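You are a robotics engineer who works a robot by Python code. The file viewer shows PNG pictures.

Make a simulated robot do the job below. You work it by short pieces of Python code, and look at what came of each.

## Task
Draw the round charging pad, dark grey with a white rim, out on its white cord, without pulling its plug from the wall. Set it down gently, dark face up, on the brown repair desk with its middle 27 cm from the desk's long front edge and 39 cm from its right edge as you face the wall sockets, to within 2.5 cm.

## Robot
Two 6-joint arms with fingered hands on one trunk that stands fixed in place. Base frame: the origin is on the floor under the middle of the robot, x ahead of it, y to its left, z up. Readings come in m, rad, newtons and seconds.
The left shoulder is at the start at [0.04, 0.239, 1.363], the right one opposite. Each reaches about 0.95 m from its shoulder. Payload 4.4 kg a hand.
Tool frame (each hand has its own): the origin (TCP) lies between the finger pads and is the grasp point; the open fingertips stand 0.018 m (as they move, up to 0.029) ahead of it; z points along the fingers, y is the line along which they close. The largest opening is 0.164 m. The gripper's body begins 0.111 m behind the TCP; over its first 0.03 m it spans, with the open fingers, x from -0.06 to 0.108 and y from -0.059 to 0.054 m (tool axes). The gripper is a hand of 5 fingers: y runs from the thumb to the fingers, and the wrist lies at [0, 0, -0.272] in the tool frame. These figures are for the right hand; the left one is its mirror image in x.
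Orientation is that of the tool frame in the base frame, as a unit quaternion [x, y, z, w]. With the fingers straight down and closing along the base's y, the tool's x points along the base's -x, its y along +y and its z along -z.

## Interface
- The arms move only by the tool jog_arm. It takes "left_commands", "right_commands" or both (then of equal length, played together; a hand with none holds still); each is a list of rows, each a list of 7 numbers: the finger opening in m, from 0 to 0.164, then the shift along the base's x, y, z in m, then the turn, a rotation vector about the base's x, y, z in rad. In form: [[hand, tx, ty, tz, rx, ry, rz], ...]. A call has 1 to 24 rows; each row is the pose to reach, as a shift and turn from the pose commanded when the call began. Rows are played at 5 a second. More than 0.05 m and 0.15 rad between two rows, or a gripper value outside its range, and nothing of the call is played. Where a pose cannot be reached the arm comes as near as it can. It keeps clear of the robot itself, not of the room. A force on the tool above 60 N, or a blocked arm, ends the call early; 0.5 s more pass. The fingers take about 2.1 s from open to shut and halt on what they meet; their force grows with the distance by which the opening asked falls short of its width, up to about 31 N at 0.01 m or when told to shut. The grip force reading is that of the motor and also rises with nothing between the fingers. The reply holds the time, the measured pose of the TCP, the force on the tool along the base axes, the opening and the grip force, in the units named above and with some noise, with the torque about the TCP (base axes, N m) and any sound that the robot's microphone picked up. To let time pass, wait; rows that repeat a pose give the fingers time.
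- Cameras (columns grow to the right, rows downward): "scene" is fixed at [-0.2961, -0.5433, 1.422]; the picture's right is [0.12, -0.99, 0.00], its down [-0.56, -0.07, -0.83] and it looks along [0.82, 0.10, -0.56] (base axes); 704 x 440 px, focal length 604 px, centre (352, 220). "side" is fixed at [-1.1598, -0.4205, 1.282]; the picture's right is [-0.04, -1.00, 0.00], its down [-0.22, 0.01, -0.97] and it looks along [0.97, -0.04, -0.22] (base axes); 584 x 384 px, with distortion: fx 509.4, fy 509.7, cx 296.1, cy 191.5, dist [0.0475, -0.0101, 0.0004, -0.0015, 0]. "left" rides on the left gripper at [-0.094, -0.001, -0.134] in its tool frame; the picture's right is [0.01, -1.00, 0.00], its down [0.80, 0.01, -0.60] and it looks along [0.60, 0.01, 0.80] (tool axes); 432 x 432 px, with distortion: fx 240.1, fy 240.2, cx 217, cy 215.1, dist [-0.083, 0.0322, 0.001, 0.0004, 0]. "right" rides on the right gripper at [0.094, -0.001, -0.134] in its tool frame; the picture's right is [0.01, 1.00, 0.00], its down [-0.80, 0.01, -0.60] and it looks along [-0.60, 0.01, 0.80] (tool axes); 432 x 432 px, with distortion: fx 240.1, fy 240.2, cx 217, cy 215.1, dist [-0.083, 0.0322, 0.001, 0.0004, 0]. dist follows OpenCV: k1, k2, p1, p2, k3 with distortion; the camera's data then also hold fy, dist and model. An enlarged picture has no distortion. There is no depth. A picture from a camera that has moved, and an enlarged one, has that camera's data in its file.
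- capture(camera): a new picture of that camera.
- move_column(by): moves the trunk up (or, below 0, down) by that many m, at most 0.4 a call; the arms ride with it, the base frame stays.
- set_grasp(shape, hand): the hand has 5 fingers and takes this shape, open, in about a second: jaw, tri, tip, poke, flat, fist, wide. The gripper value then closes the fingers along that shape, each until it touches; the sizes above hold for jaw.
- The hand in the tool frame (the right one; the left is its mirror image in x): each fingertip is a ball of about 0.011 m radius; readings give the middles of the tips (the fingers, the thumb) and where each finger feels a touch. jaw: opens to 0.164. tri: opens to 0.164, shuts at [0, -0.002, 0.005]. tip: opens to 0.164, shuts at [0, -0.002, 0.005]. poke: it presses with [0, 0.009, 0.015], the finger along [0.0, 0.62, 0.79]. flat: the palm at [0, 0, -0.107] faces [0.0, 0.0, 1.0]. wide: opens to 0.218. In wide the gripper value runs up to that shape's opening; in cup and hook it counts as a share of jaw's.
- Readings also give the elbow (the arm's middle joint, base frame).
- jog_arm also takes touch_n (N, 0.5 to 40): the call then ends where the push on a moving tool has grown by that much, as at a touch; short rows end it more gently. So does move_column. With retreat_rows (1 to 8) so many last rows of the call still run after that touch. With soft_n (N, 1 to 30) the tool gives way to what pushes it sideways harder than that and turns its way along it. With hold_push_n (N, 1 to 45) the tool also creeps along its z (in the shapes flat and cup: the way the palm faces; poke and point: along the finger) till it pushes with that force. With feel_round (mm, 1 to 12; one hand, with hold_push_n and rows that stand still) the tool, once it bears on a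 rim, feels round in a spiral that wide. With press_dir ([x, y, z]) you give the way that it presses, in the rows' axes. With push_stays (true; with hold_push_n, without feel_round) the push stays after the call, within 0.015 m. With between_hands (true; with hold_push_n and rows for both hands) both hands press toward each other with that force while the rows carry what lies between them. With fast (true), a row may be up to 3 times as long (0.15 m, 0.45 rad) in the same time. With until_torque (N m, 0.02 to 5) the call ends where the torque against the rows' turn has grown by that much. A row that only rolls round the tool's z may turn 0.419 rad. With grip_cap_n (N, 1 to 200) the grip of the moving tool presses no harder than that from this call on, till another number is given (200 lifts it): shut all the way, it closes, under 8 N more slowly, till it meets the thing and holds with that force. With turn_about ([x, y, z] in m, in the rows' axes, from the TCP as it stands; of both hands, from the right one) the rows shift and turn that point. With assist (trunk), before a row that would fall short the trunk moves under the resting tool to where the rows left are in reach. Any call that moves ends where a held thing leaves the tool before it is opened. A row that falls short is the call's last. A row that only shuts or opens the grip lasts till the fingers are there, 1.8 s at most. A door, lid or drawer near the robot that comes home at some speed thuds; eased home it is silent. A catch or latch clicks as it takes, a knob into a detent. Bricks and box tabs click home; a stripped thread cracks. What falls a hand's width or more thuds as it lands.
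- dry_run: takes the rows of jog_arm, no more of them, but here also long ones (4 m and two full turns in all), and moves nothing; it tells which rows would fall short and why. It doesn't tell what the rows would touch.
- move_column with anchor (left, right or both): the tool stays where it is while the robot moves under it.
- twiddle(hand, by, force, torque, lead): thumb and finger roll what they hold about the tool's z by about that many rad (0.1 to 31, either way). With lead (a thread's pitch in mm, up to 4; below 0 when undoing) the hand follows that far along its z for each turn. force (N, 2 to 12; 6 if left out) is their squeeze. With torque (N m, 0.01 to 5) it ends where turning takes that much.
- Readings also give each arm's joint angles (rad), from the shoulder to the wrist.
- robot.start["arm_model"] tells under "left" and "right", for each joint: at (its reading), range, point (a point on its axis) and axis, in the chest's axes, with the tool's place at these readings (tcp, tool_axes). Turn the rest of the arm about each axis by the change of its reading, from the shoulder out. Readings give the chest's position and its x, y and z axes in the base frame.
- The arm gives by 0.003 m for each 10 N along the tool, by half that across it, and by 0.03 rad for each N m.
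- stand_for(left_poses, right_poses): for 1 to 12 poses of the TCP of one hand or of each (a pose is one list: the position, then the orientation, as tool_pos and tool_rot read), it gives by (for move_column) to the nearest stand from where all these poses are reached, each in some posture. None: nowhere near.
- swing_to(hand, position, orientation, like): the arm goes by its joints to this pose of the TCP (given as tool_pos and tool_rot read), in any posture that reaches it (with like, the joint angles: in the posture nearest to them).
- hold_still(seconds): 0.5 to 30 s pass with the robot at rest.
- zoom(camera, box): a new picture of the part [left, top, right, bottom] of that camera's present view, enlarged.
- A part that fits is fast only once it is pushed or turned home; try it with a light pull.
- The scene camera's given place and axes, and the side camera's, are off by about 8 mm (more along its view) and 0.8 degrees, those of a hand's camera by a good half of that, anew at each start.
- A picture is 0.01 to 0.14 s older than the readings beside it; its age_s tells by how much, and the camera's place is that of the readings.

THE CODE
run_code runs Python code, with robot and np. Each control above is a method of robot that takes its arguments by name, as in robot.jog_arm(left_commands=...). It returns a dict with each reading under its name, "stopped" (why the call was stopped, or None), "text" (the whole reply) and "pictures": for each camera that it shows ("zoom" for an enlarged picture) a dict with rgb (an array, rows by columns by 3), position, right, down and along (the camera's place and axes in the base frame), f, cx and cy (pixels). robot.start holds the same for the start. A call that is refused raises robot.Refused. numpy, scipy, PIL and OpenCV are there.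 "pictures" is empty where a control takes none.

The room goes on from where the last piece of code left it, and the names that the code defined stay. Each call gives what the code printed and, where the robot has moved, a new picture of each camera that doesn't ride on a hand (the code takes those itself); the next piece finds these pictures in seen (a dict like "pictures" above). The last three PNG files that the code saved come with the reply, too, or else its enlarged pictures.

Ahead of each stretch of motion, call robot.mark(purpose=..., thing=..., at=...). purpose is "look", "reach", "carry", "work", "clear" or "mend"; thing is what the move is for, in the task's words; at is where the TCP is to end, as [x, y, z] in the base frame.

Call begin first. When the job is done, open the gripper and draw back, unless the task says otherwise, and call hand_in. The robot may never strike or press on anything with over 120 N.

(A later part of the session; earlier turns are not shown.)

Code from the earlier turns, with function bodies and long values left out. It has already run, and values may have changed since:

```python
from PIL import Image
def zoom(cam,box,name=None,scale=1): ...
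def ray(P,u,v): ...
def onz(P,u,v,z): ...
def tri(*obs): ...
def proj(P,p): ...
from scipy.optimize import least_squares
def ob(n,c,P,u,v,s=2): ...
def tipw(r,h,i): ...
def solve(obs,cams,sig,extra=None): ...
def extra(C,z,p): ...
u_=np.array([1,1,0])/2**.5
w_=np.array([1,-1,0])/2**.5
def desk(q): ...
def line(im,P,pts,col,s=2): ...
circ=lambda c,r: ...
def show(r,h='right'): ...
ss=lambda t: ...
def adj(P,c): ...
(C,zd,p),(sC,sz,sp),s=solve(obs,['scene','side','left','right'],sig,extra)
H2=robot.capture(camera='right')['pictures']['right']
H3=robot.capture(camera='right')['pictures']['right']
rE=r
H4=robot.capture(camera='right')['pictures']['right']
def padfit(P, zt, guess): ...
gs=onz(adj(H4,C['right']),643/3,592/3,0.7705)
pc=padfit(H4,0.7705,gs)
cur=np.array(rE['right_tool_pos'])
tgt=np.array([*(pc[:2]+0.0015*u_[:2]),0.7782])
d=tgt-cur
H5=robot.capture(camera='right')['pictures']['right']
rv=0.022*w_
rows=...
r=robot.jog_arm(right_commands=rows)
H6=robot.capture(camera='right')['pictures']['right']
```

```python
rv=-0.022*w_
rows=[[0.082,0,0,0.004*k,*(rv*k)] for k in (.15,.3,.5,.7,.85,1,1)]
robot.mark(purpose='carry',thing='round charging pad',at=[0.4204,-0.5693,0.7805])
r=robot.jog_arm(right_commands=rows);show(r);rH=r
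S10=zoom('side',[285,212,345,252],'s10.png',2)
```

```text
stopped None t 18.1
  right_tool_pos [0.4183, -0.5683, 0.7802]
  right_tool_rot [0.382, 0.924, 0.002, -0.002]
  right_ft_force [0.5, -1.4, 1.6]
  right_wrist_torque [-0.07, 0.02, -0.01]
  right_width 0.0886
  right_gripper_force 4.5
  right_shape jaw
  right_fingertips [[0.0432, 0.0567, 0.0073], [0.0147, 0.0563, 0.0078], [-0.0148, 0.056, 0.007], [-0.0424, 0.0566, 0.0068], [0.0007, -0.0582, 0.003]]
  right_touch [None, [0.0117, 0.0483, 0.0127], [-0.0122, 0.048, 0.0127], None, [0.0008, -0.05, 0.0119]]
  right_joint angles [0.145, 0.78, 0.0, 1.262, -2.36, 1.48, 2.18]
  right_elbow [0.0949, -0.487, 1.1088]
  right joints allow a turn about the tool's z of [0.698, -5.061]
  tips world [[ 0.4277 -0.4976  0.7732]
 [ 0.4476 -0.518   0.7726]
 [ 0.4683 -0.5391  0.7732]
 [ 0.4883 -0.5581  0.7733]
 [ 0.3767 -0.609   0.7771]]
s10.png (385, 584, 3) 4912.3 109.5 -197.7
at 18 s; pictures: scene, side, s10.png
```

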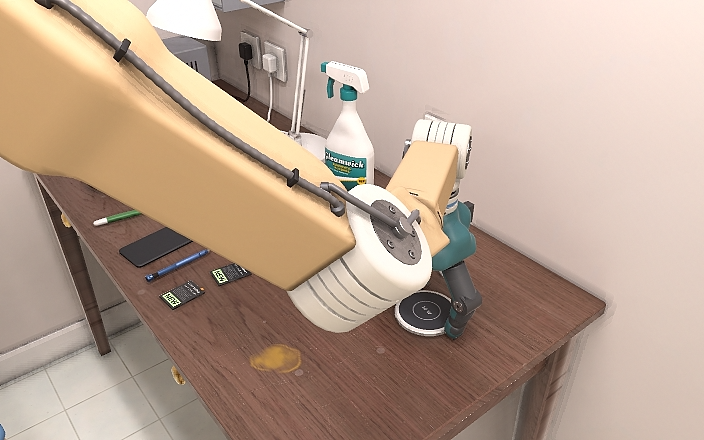

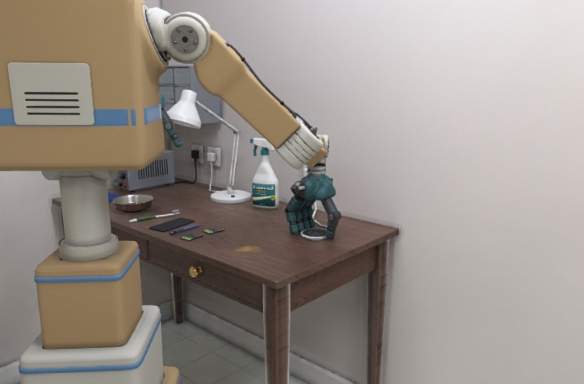

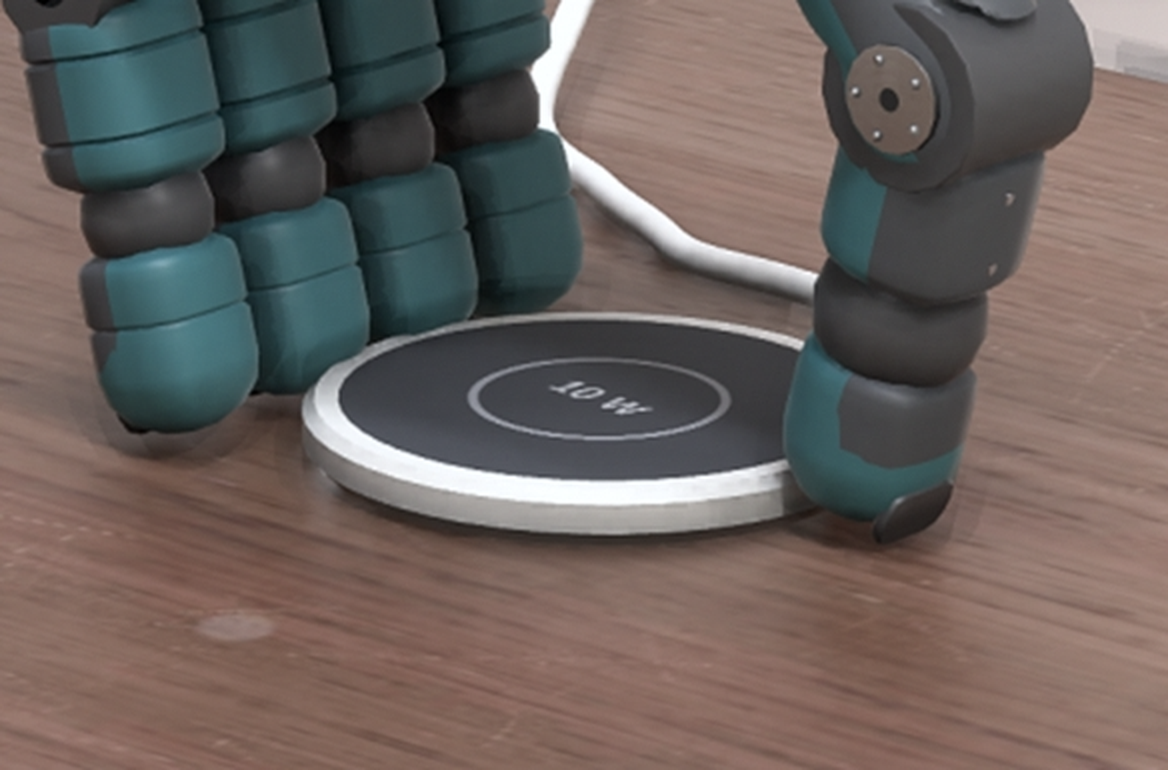

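```python
FR=p['FR'].copy();FR[2]=0.7605
T=FR+0.388*u_+0.268*w_
H7=robot.capture(camera='right')['pictures']['right']
pc=padfit(H7,0.7705,onz(adj(H7,C['right']),648/3,609/3,0.7705));print('pad',pc,'target',T)
d=np.array([*(T[:2]-pc[:2]),0]);goal=np.array(rH['right_tool_pos'])+d;print(d,goal)
N=20
rows=[[0.082,*(d*ss(i/N)),0,0,0] for i in range(1,N+1)]
print(robot.dry_run(right_commands=rows)['text'])
robot.mark(purpose='carry',thing='round charging pad',at=goal.tolist())
r=robot.jog_arm(right_commands=rows,hold_push_n=3.5);show(r);rI=r;print(r['text'][-400:])
H8=robot.capture(camera='right')['pictures']['right']
Image.fromarray(H8['rgb']).resize((1296,1296),Image.LANCZOS).save('h8.png')
S11=zoom('side',[200,150,350,260],'s11.png',2)
```

```text
pad [ 0.419  -0.5674  0.0208] target [ 0.5195 -0.3513  0.7605]
[0.1006 0.2161 0.    ] [ 0.5189 -0.3522  0.7802]
every row is in reach
right fingertips at the last pose, as now bent (base frame): [[0.53, -0.282, 0.772], [0.55, -0.303, 0.772], [0.57, -0.322, 0.772], [0.591, -0.343, 0.772], [0.479, -0.394, 0.776]]
stopped None t 22.4
  right_tool_pos [0.5213, -0.3528, 0.7806]
  right_tool_rot [0.383, 0.924, 0.002, -0.002]
  right_ft_force [-0.6, -1.5, 2.7]
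  right_wrist_torque [-0.03, 0.05, -0.06]
  right_width 0.0878
  right_gripper_force 5.1
  right_shape jaw
  right_fingertips [[0.0432, 0.0549, 0.0073], [0.0133, 0.0553, 0.0074], [-0.0139, 0.0558, 0.0065], [-0.0435, 0.0548, 0.0069], [0.0005, -0.0587, 0.003]]
  right_touch [None, [0.0121, 0.0471, 0.0127], [-0.0124, 0.0474, 0.0121], None, [0.0005, -0.0499, 0.0118]]
  right_joint angles [0.377, 0.337, 0.0, 1.302, -2.801, 1.669, 2.379]
  right_elbow [0.1846, -0.3504, 1.0513]
  right joints allow a turn about the tool's z of [0.524, -5.236]
  tips world [[ 0.5296 -0.2834  0.7736]
 [ 0.551  -0.3043  0.7734]
 [ 0.5706 -0.3232  0.7741]
 [ 0.5908 -0.3448  0.7736]
 [ 0.4794 -0.3939  0.7775]]
 [-0.0124, 0.0474, 0.0121], -, [0.0005, -0.0499, 0.0118]]
right_joint angles: [0.377, 0.337, 0.0, 1.302, -2.801, 1.669, 2.379]
right_elbow: [0.1846, -0.3504, 1.0513]
right joints allow a turn about the tool's z of: [0.524, -5.236]
trunk travel left (down, up): [-0.604, 0.138]
chest position: [0.01, -0.0034, 1.3513]
chest axes: [[0.9999, 0.0, -0.0109], [0.0, 1.0, 0.0023], [0.0109, -0.0023, 0.9999]]
s11.png (385, 584, 3) 1785.9 365.4 145.3
at 22 s; pictures: scene, side, h8.png, s11.png
```

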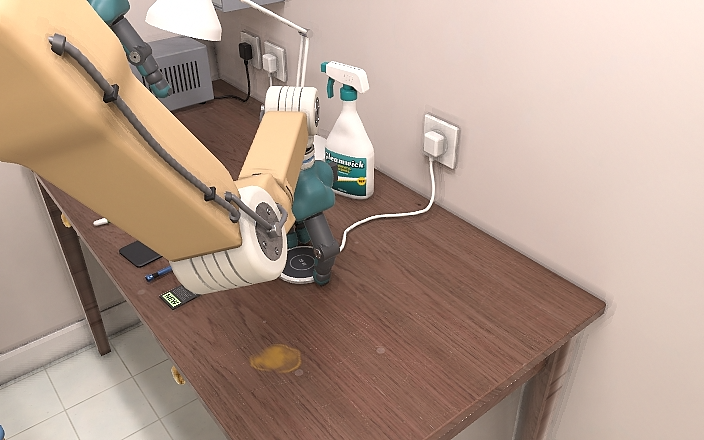

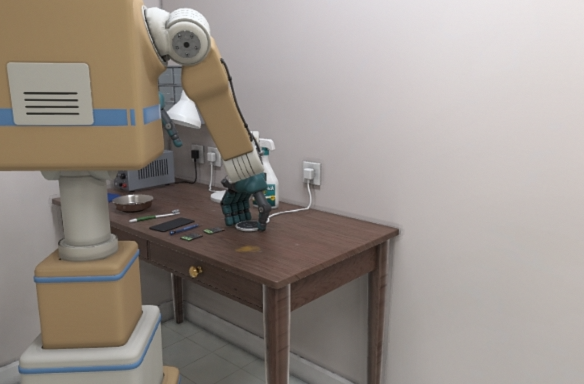

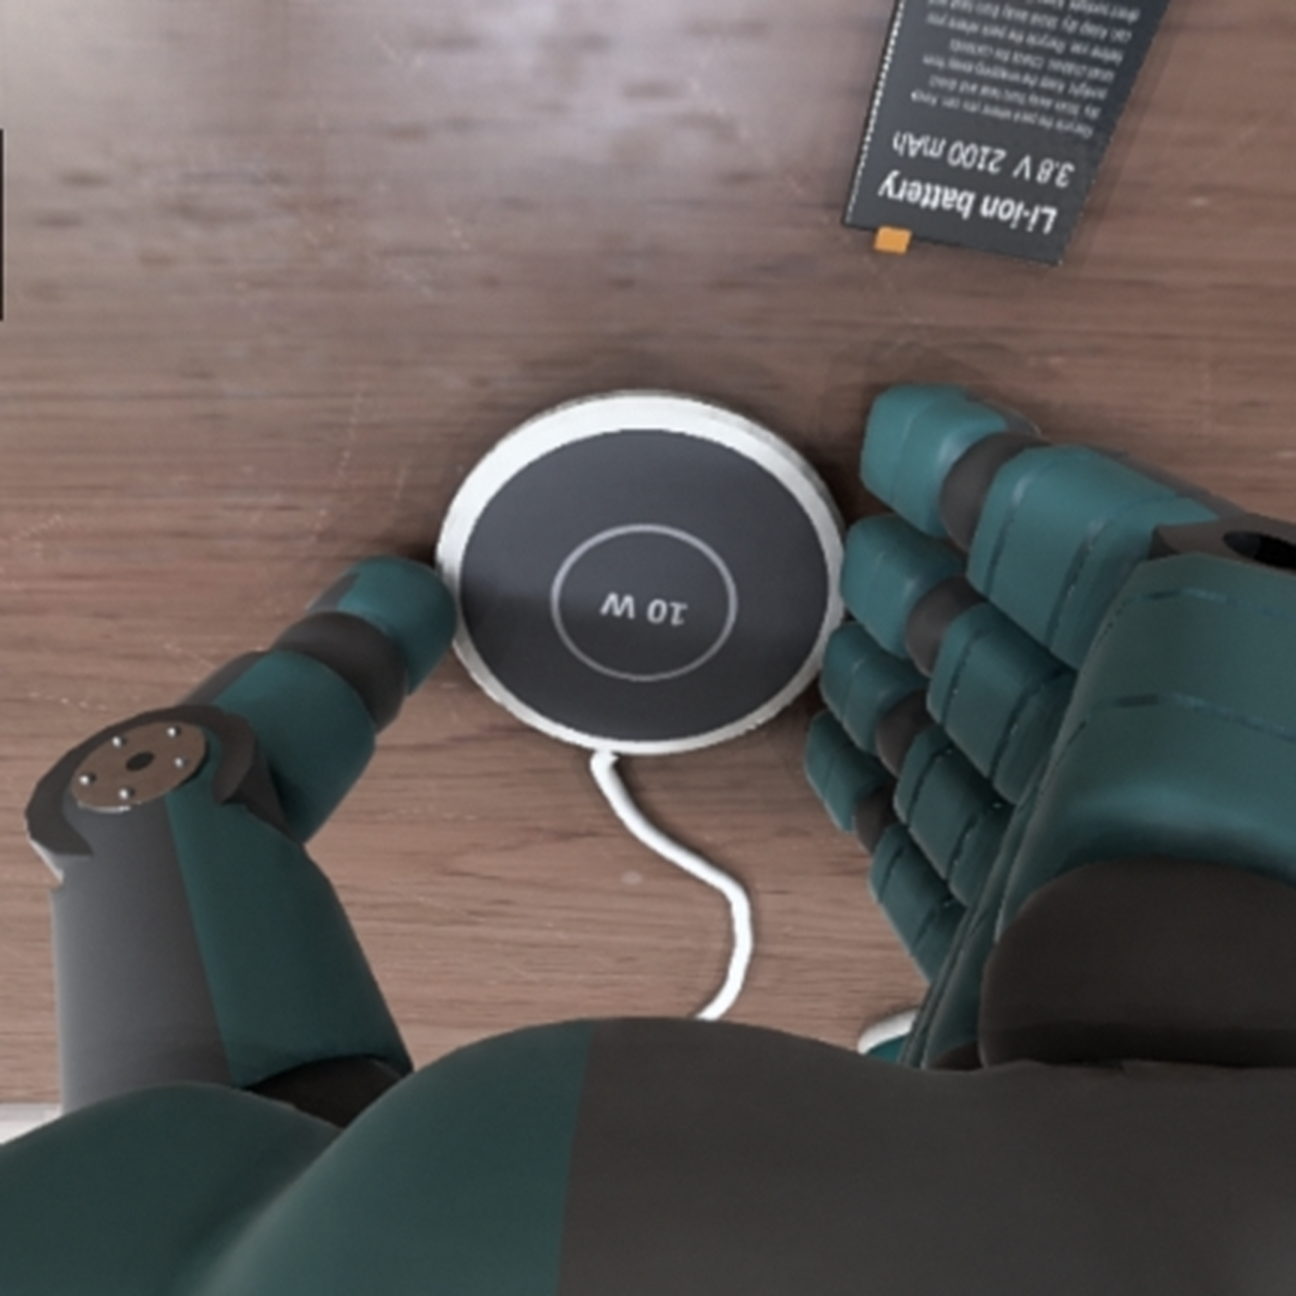

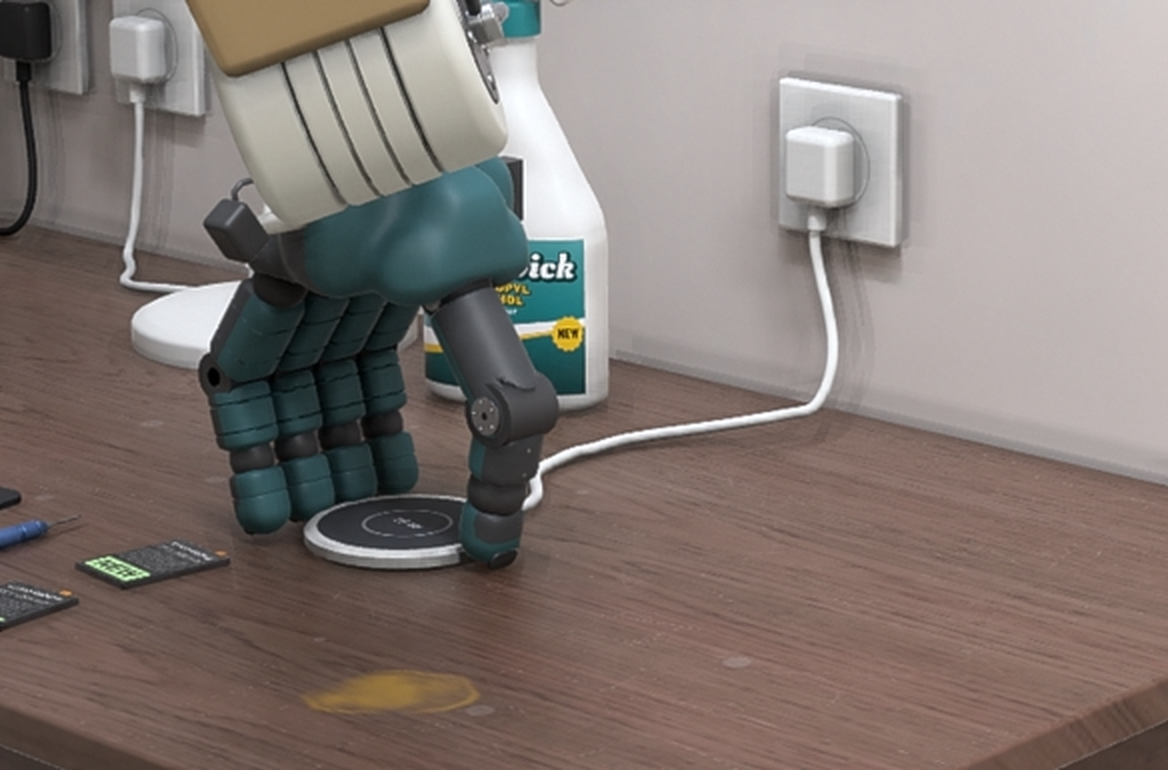

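```python
pc=padfit(H8,0.7705,onz(adj(H8,C['right']),645/3,606/3,0.7705));print('hand cam',pc,desk([*pc[:2],0.7605]))
print('side',desk(onz(adj(S11,C['side']),408/2,522/2,0.7697)))
print('battery tab',onz(adj(H8,C['right']),893/3,240/3,0.763),p['tab1'])
dr=np.array([-0.02,-0.07,0.14])
rows=[[0.100,0,0,0.0008,0,0,0],[0.115,0,0,0.003,0,0,0]]
N=7
for i in range(1,N+1):
    t=i/N
    rows.append([min(0.164,0.115+0.008*i),*(dr[:2]*ss(t**1.7)),0.003+(dr[2]-0.003)*ss(t),0,0,0])
print(np.array(rows));print(robot.dry_run(right_commands=rows)['text'])
```

```text
hand cam [ 0.5172 -0.3529  0.0207] [0.3852 0.2674 0.    ]
side [0.3869 0.2691 0.0092]
battery tab [ 0.4944 -0.2664  0.763 ] [ 0.4966 -0.2636  0.7623]
[[ 0.1     0.      0.      0.0008  0.      0.      0.    ]
 [ 0.115   0.      0.      0.003   0.      0.      0.    ]
 [ 0.123  -0.0001 -0.0003  0.0106  0.      0.      0.    ]
 [ 0.131  -0.0008 -0.0027  0.0302  0.      0.      0.    ]
 [ 0.139  -0.0028 -0.0099  0.0569  0.      0.      0.    ]
 [ 0.147  -0.0066 -0.0233  0.0861  0.      0.      0.    ]
 [ 0.155  -0.0119 -0.0417  0.1128  0.      0.      0.    ]
 [ 0.163  -0.0173 -0.0606  0.1324  0.      0.      0.    ]
 [ 0.164  -0.02   -0.07    0.14    0.      0.      0.    ]]
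every row is in reach
right fingertips at the last pose, as now bent (base frame): [[0.509, -0.353, 0.912], [0.529, -0.373, 0.911], [0.549, -0.393, 0.911], [0.57, -0.414, 0.911], [0.46, -0.463, 0.915]]
at 22 s; pictures: scene, side
```

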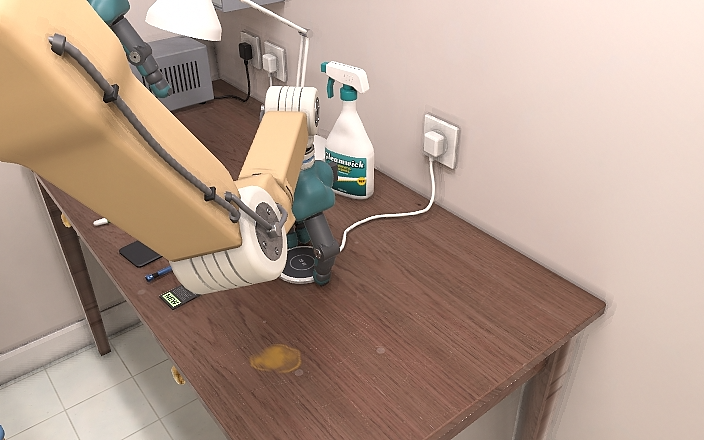

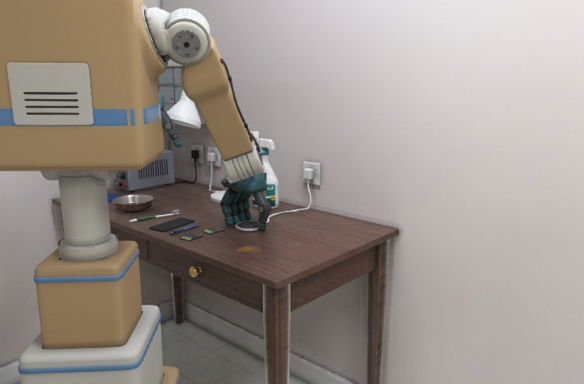

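```python
robot.mark(purpose='clear',thing='round charging pad',at=(np.array(rI['right_tool_pos'])+dr).tolist())
r=robot.jog_arm(right_commands=rows);show(r);rJ=r
H9=robot.capture(camera='right')['pictures']['right']
Image.fromarray(H9['rgb']).resize((864,864),Image.LANCZOS).save('h9.png')
S12=zoom('side',[100,130,340,280],'s12.png',2)
C6=zoom('scene',[400,100,490,190],'c6.png',1)
```

```text
stopped None t 26.3
  right_tool_pos [0.4997, -0.4232, 0.9182]
  right_tool_rot [0.382, 0.924, 0.004, -0.001]
  right_ft_force [-0.1, -0.7, 0.8]
  right_wrist_torque [-0.02, -0.07, 0.0]
  right_width 0.1642
  right_gripper_force 0.1
  right_shape jaw
  right_fingertips [[0.0428, 0.0939, 0.0077], [0.0141, 0.0946, 0.0069], [-0.0135, 0.0934, 0.0067], [-0.0431, 0.094, 0.0074], [-0.0002, -0.0967, 0.0033]]
  right_joint angles [0.374, 0.637, 0.0, 1.59, -2.475, 1.932, 2.484]
  right_elbow [0.1796, -0.44, 1.1001]
  right joints allow a turn about the tool's z of [0.524, -5.411]
  tips world [[ 0.5357 -0.3264  0.9113]
 [ 0.5565 -0.3462  0.912 ]
 [ 0.5752 -0.3665  0.9121]
 [ 0.5966 -0.387   0.9112]
 [ 0.4316 -0.4918  0.9143]]
s12.png (385, 584, 3) 1248.4 476.4 159.5
c6.png (440, 704, 3) 2955.1 -102.7 586.7
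at 26 s; pictures: scene, side, h9.png, s12.png, c6.png
```

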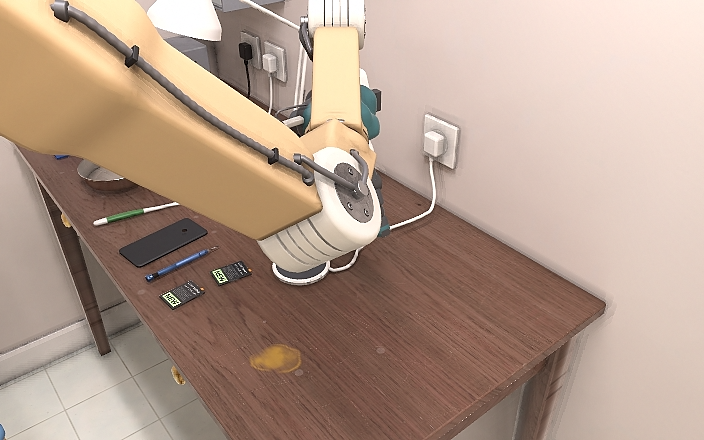

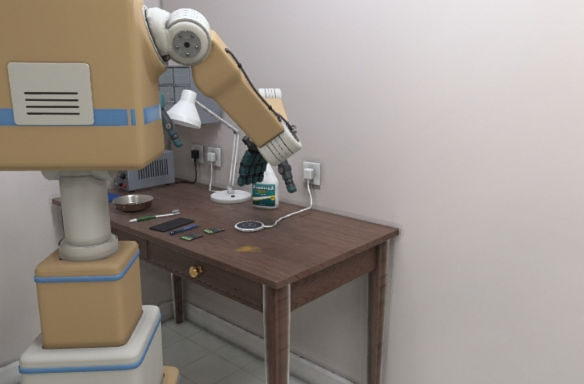

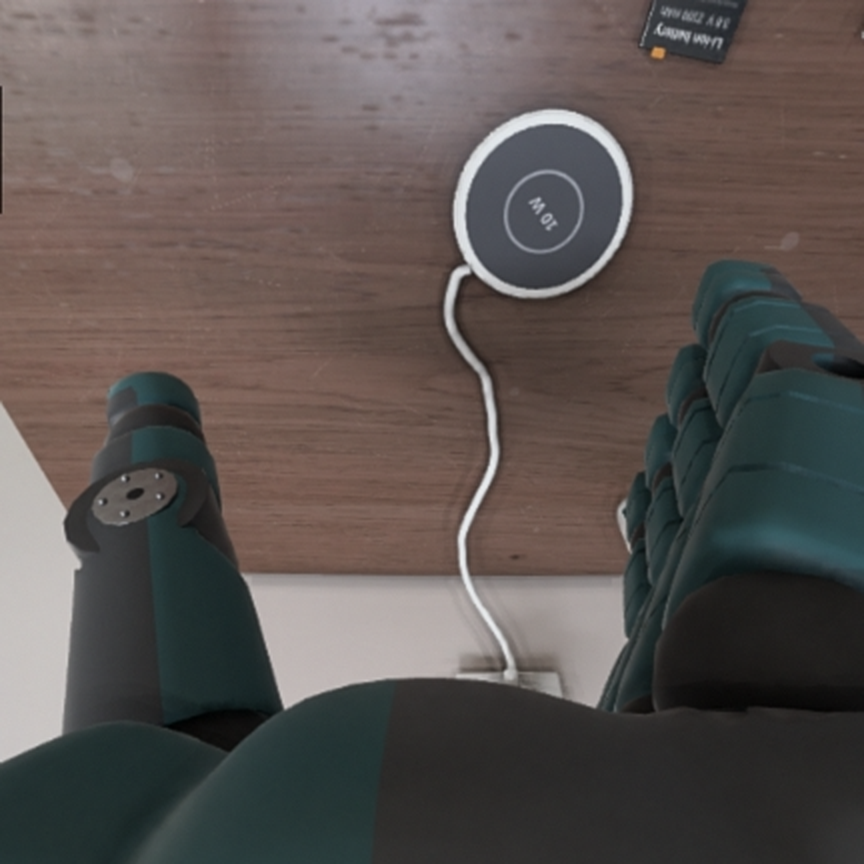

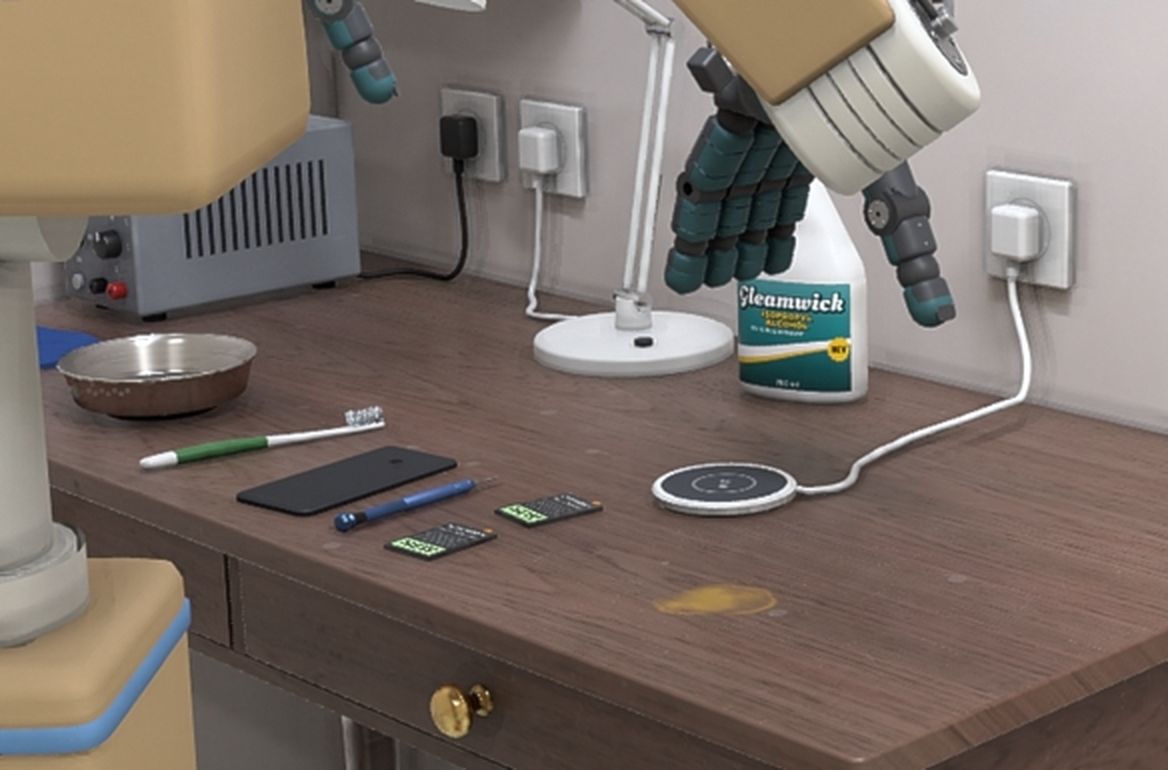

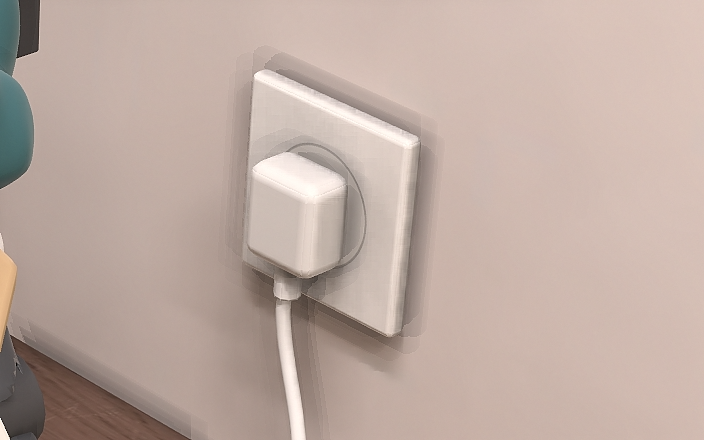

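```python
def meas(H):
    g=onz(adj(H,C['right']),544/2,213/2,0.7705);pc=padfit(H,0.7705,g);return pc,desk([*pc[:2],0.7605])
print('hand',meas(H9),'side',desk(onz(adj(S12,C['side']),724/2,483/2,0.7697)))
Ha=zoom('right',[210,40,330,160],'a.png',2)
r=robot.hold_still(seconds=3);print(r['time_s'])
H10=robot.capture(camera='right')['pictures']['right'];print('hand',meas(H10))
Hb=zoom('right',[210,40,330,160],'b.png',2)
```

```text
hand (array([ 0.5143, -0.3529,  0.0209]), array([0.3832, 0.2654, 0.    ])) side [0.3846 0.264  0.0092]
a.png (432, 432, 3) 806.3 29.1 617.9
29.3
hand (array([ 0.5137, -0.3529,  0.021 ]), array([0.3828, 0.265 , 0.    ]))
b.png (432, 432, 3) 806.3 29.1 617.9
at 29 s; pictures: scene, side, a.png, b.png
```

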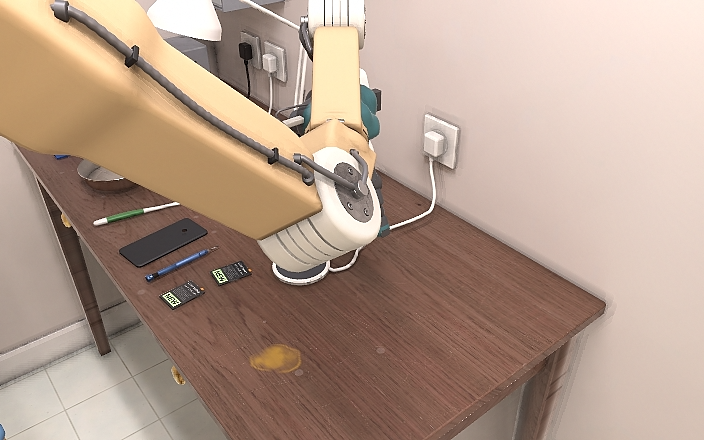

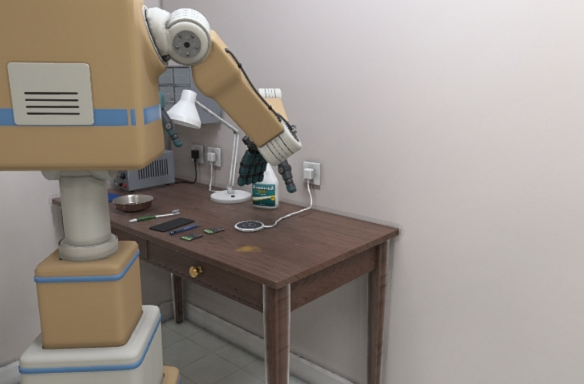

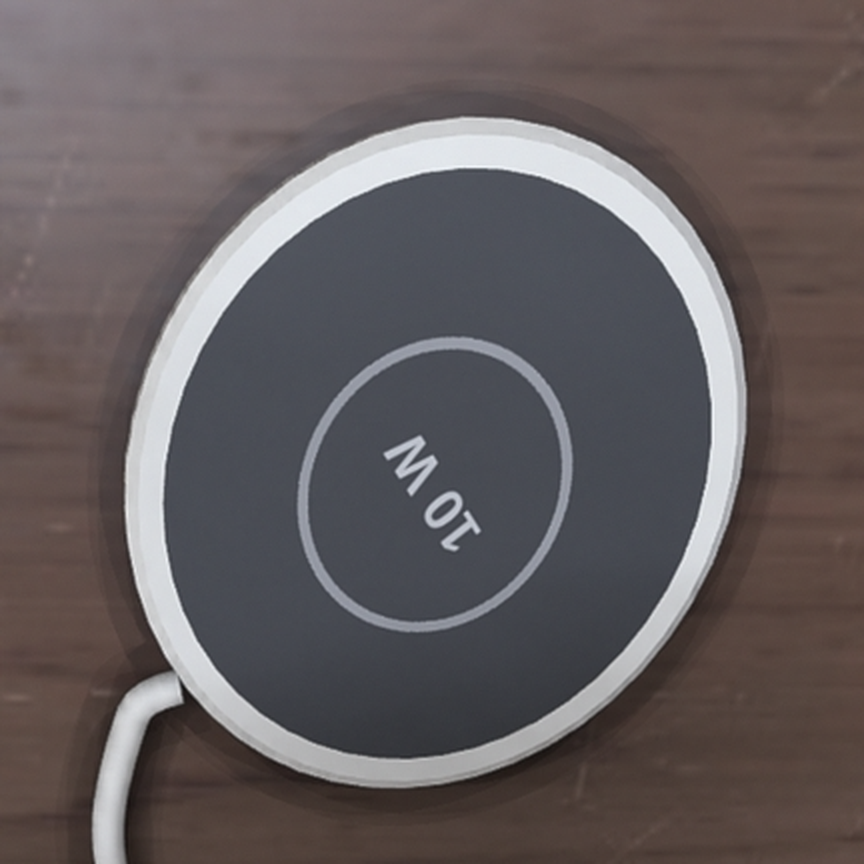

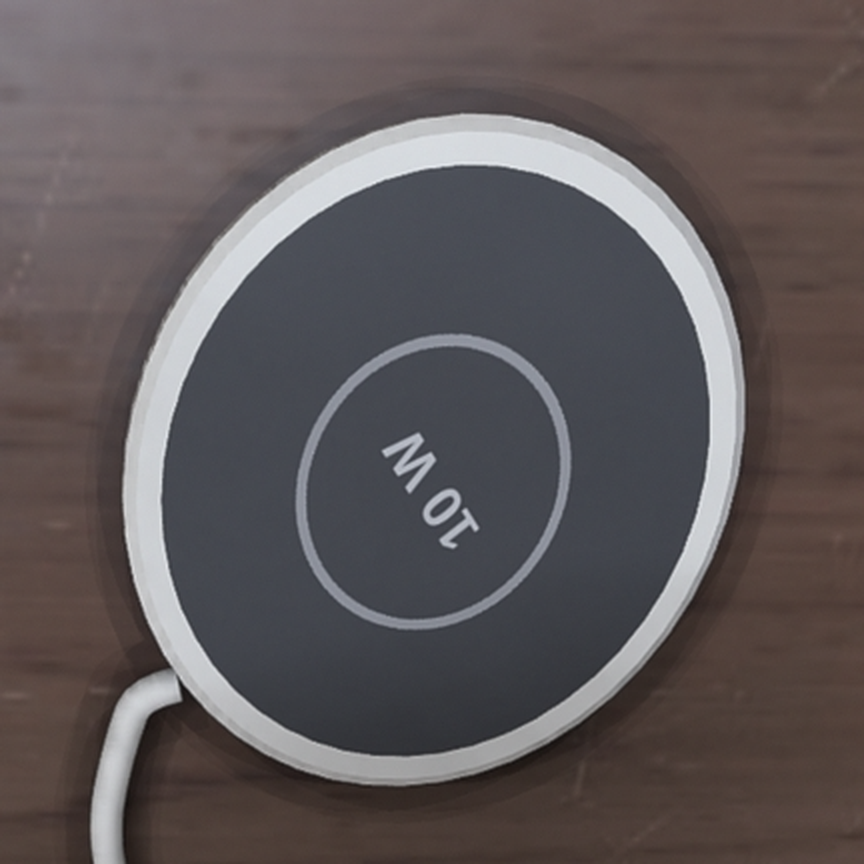

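Request:
hand_in()

```text
Handed in.
```

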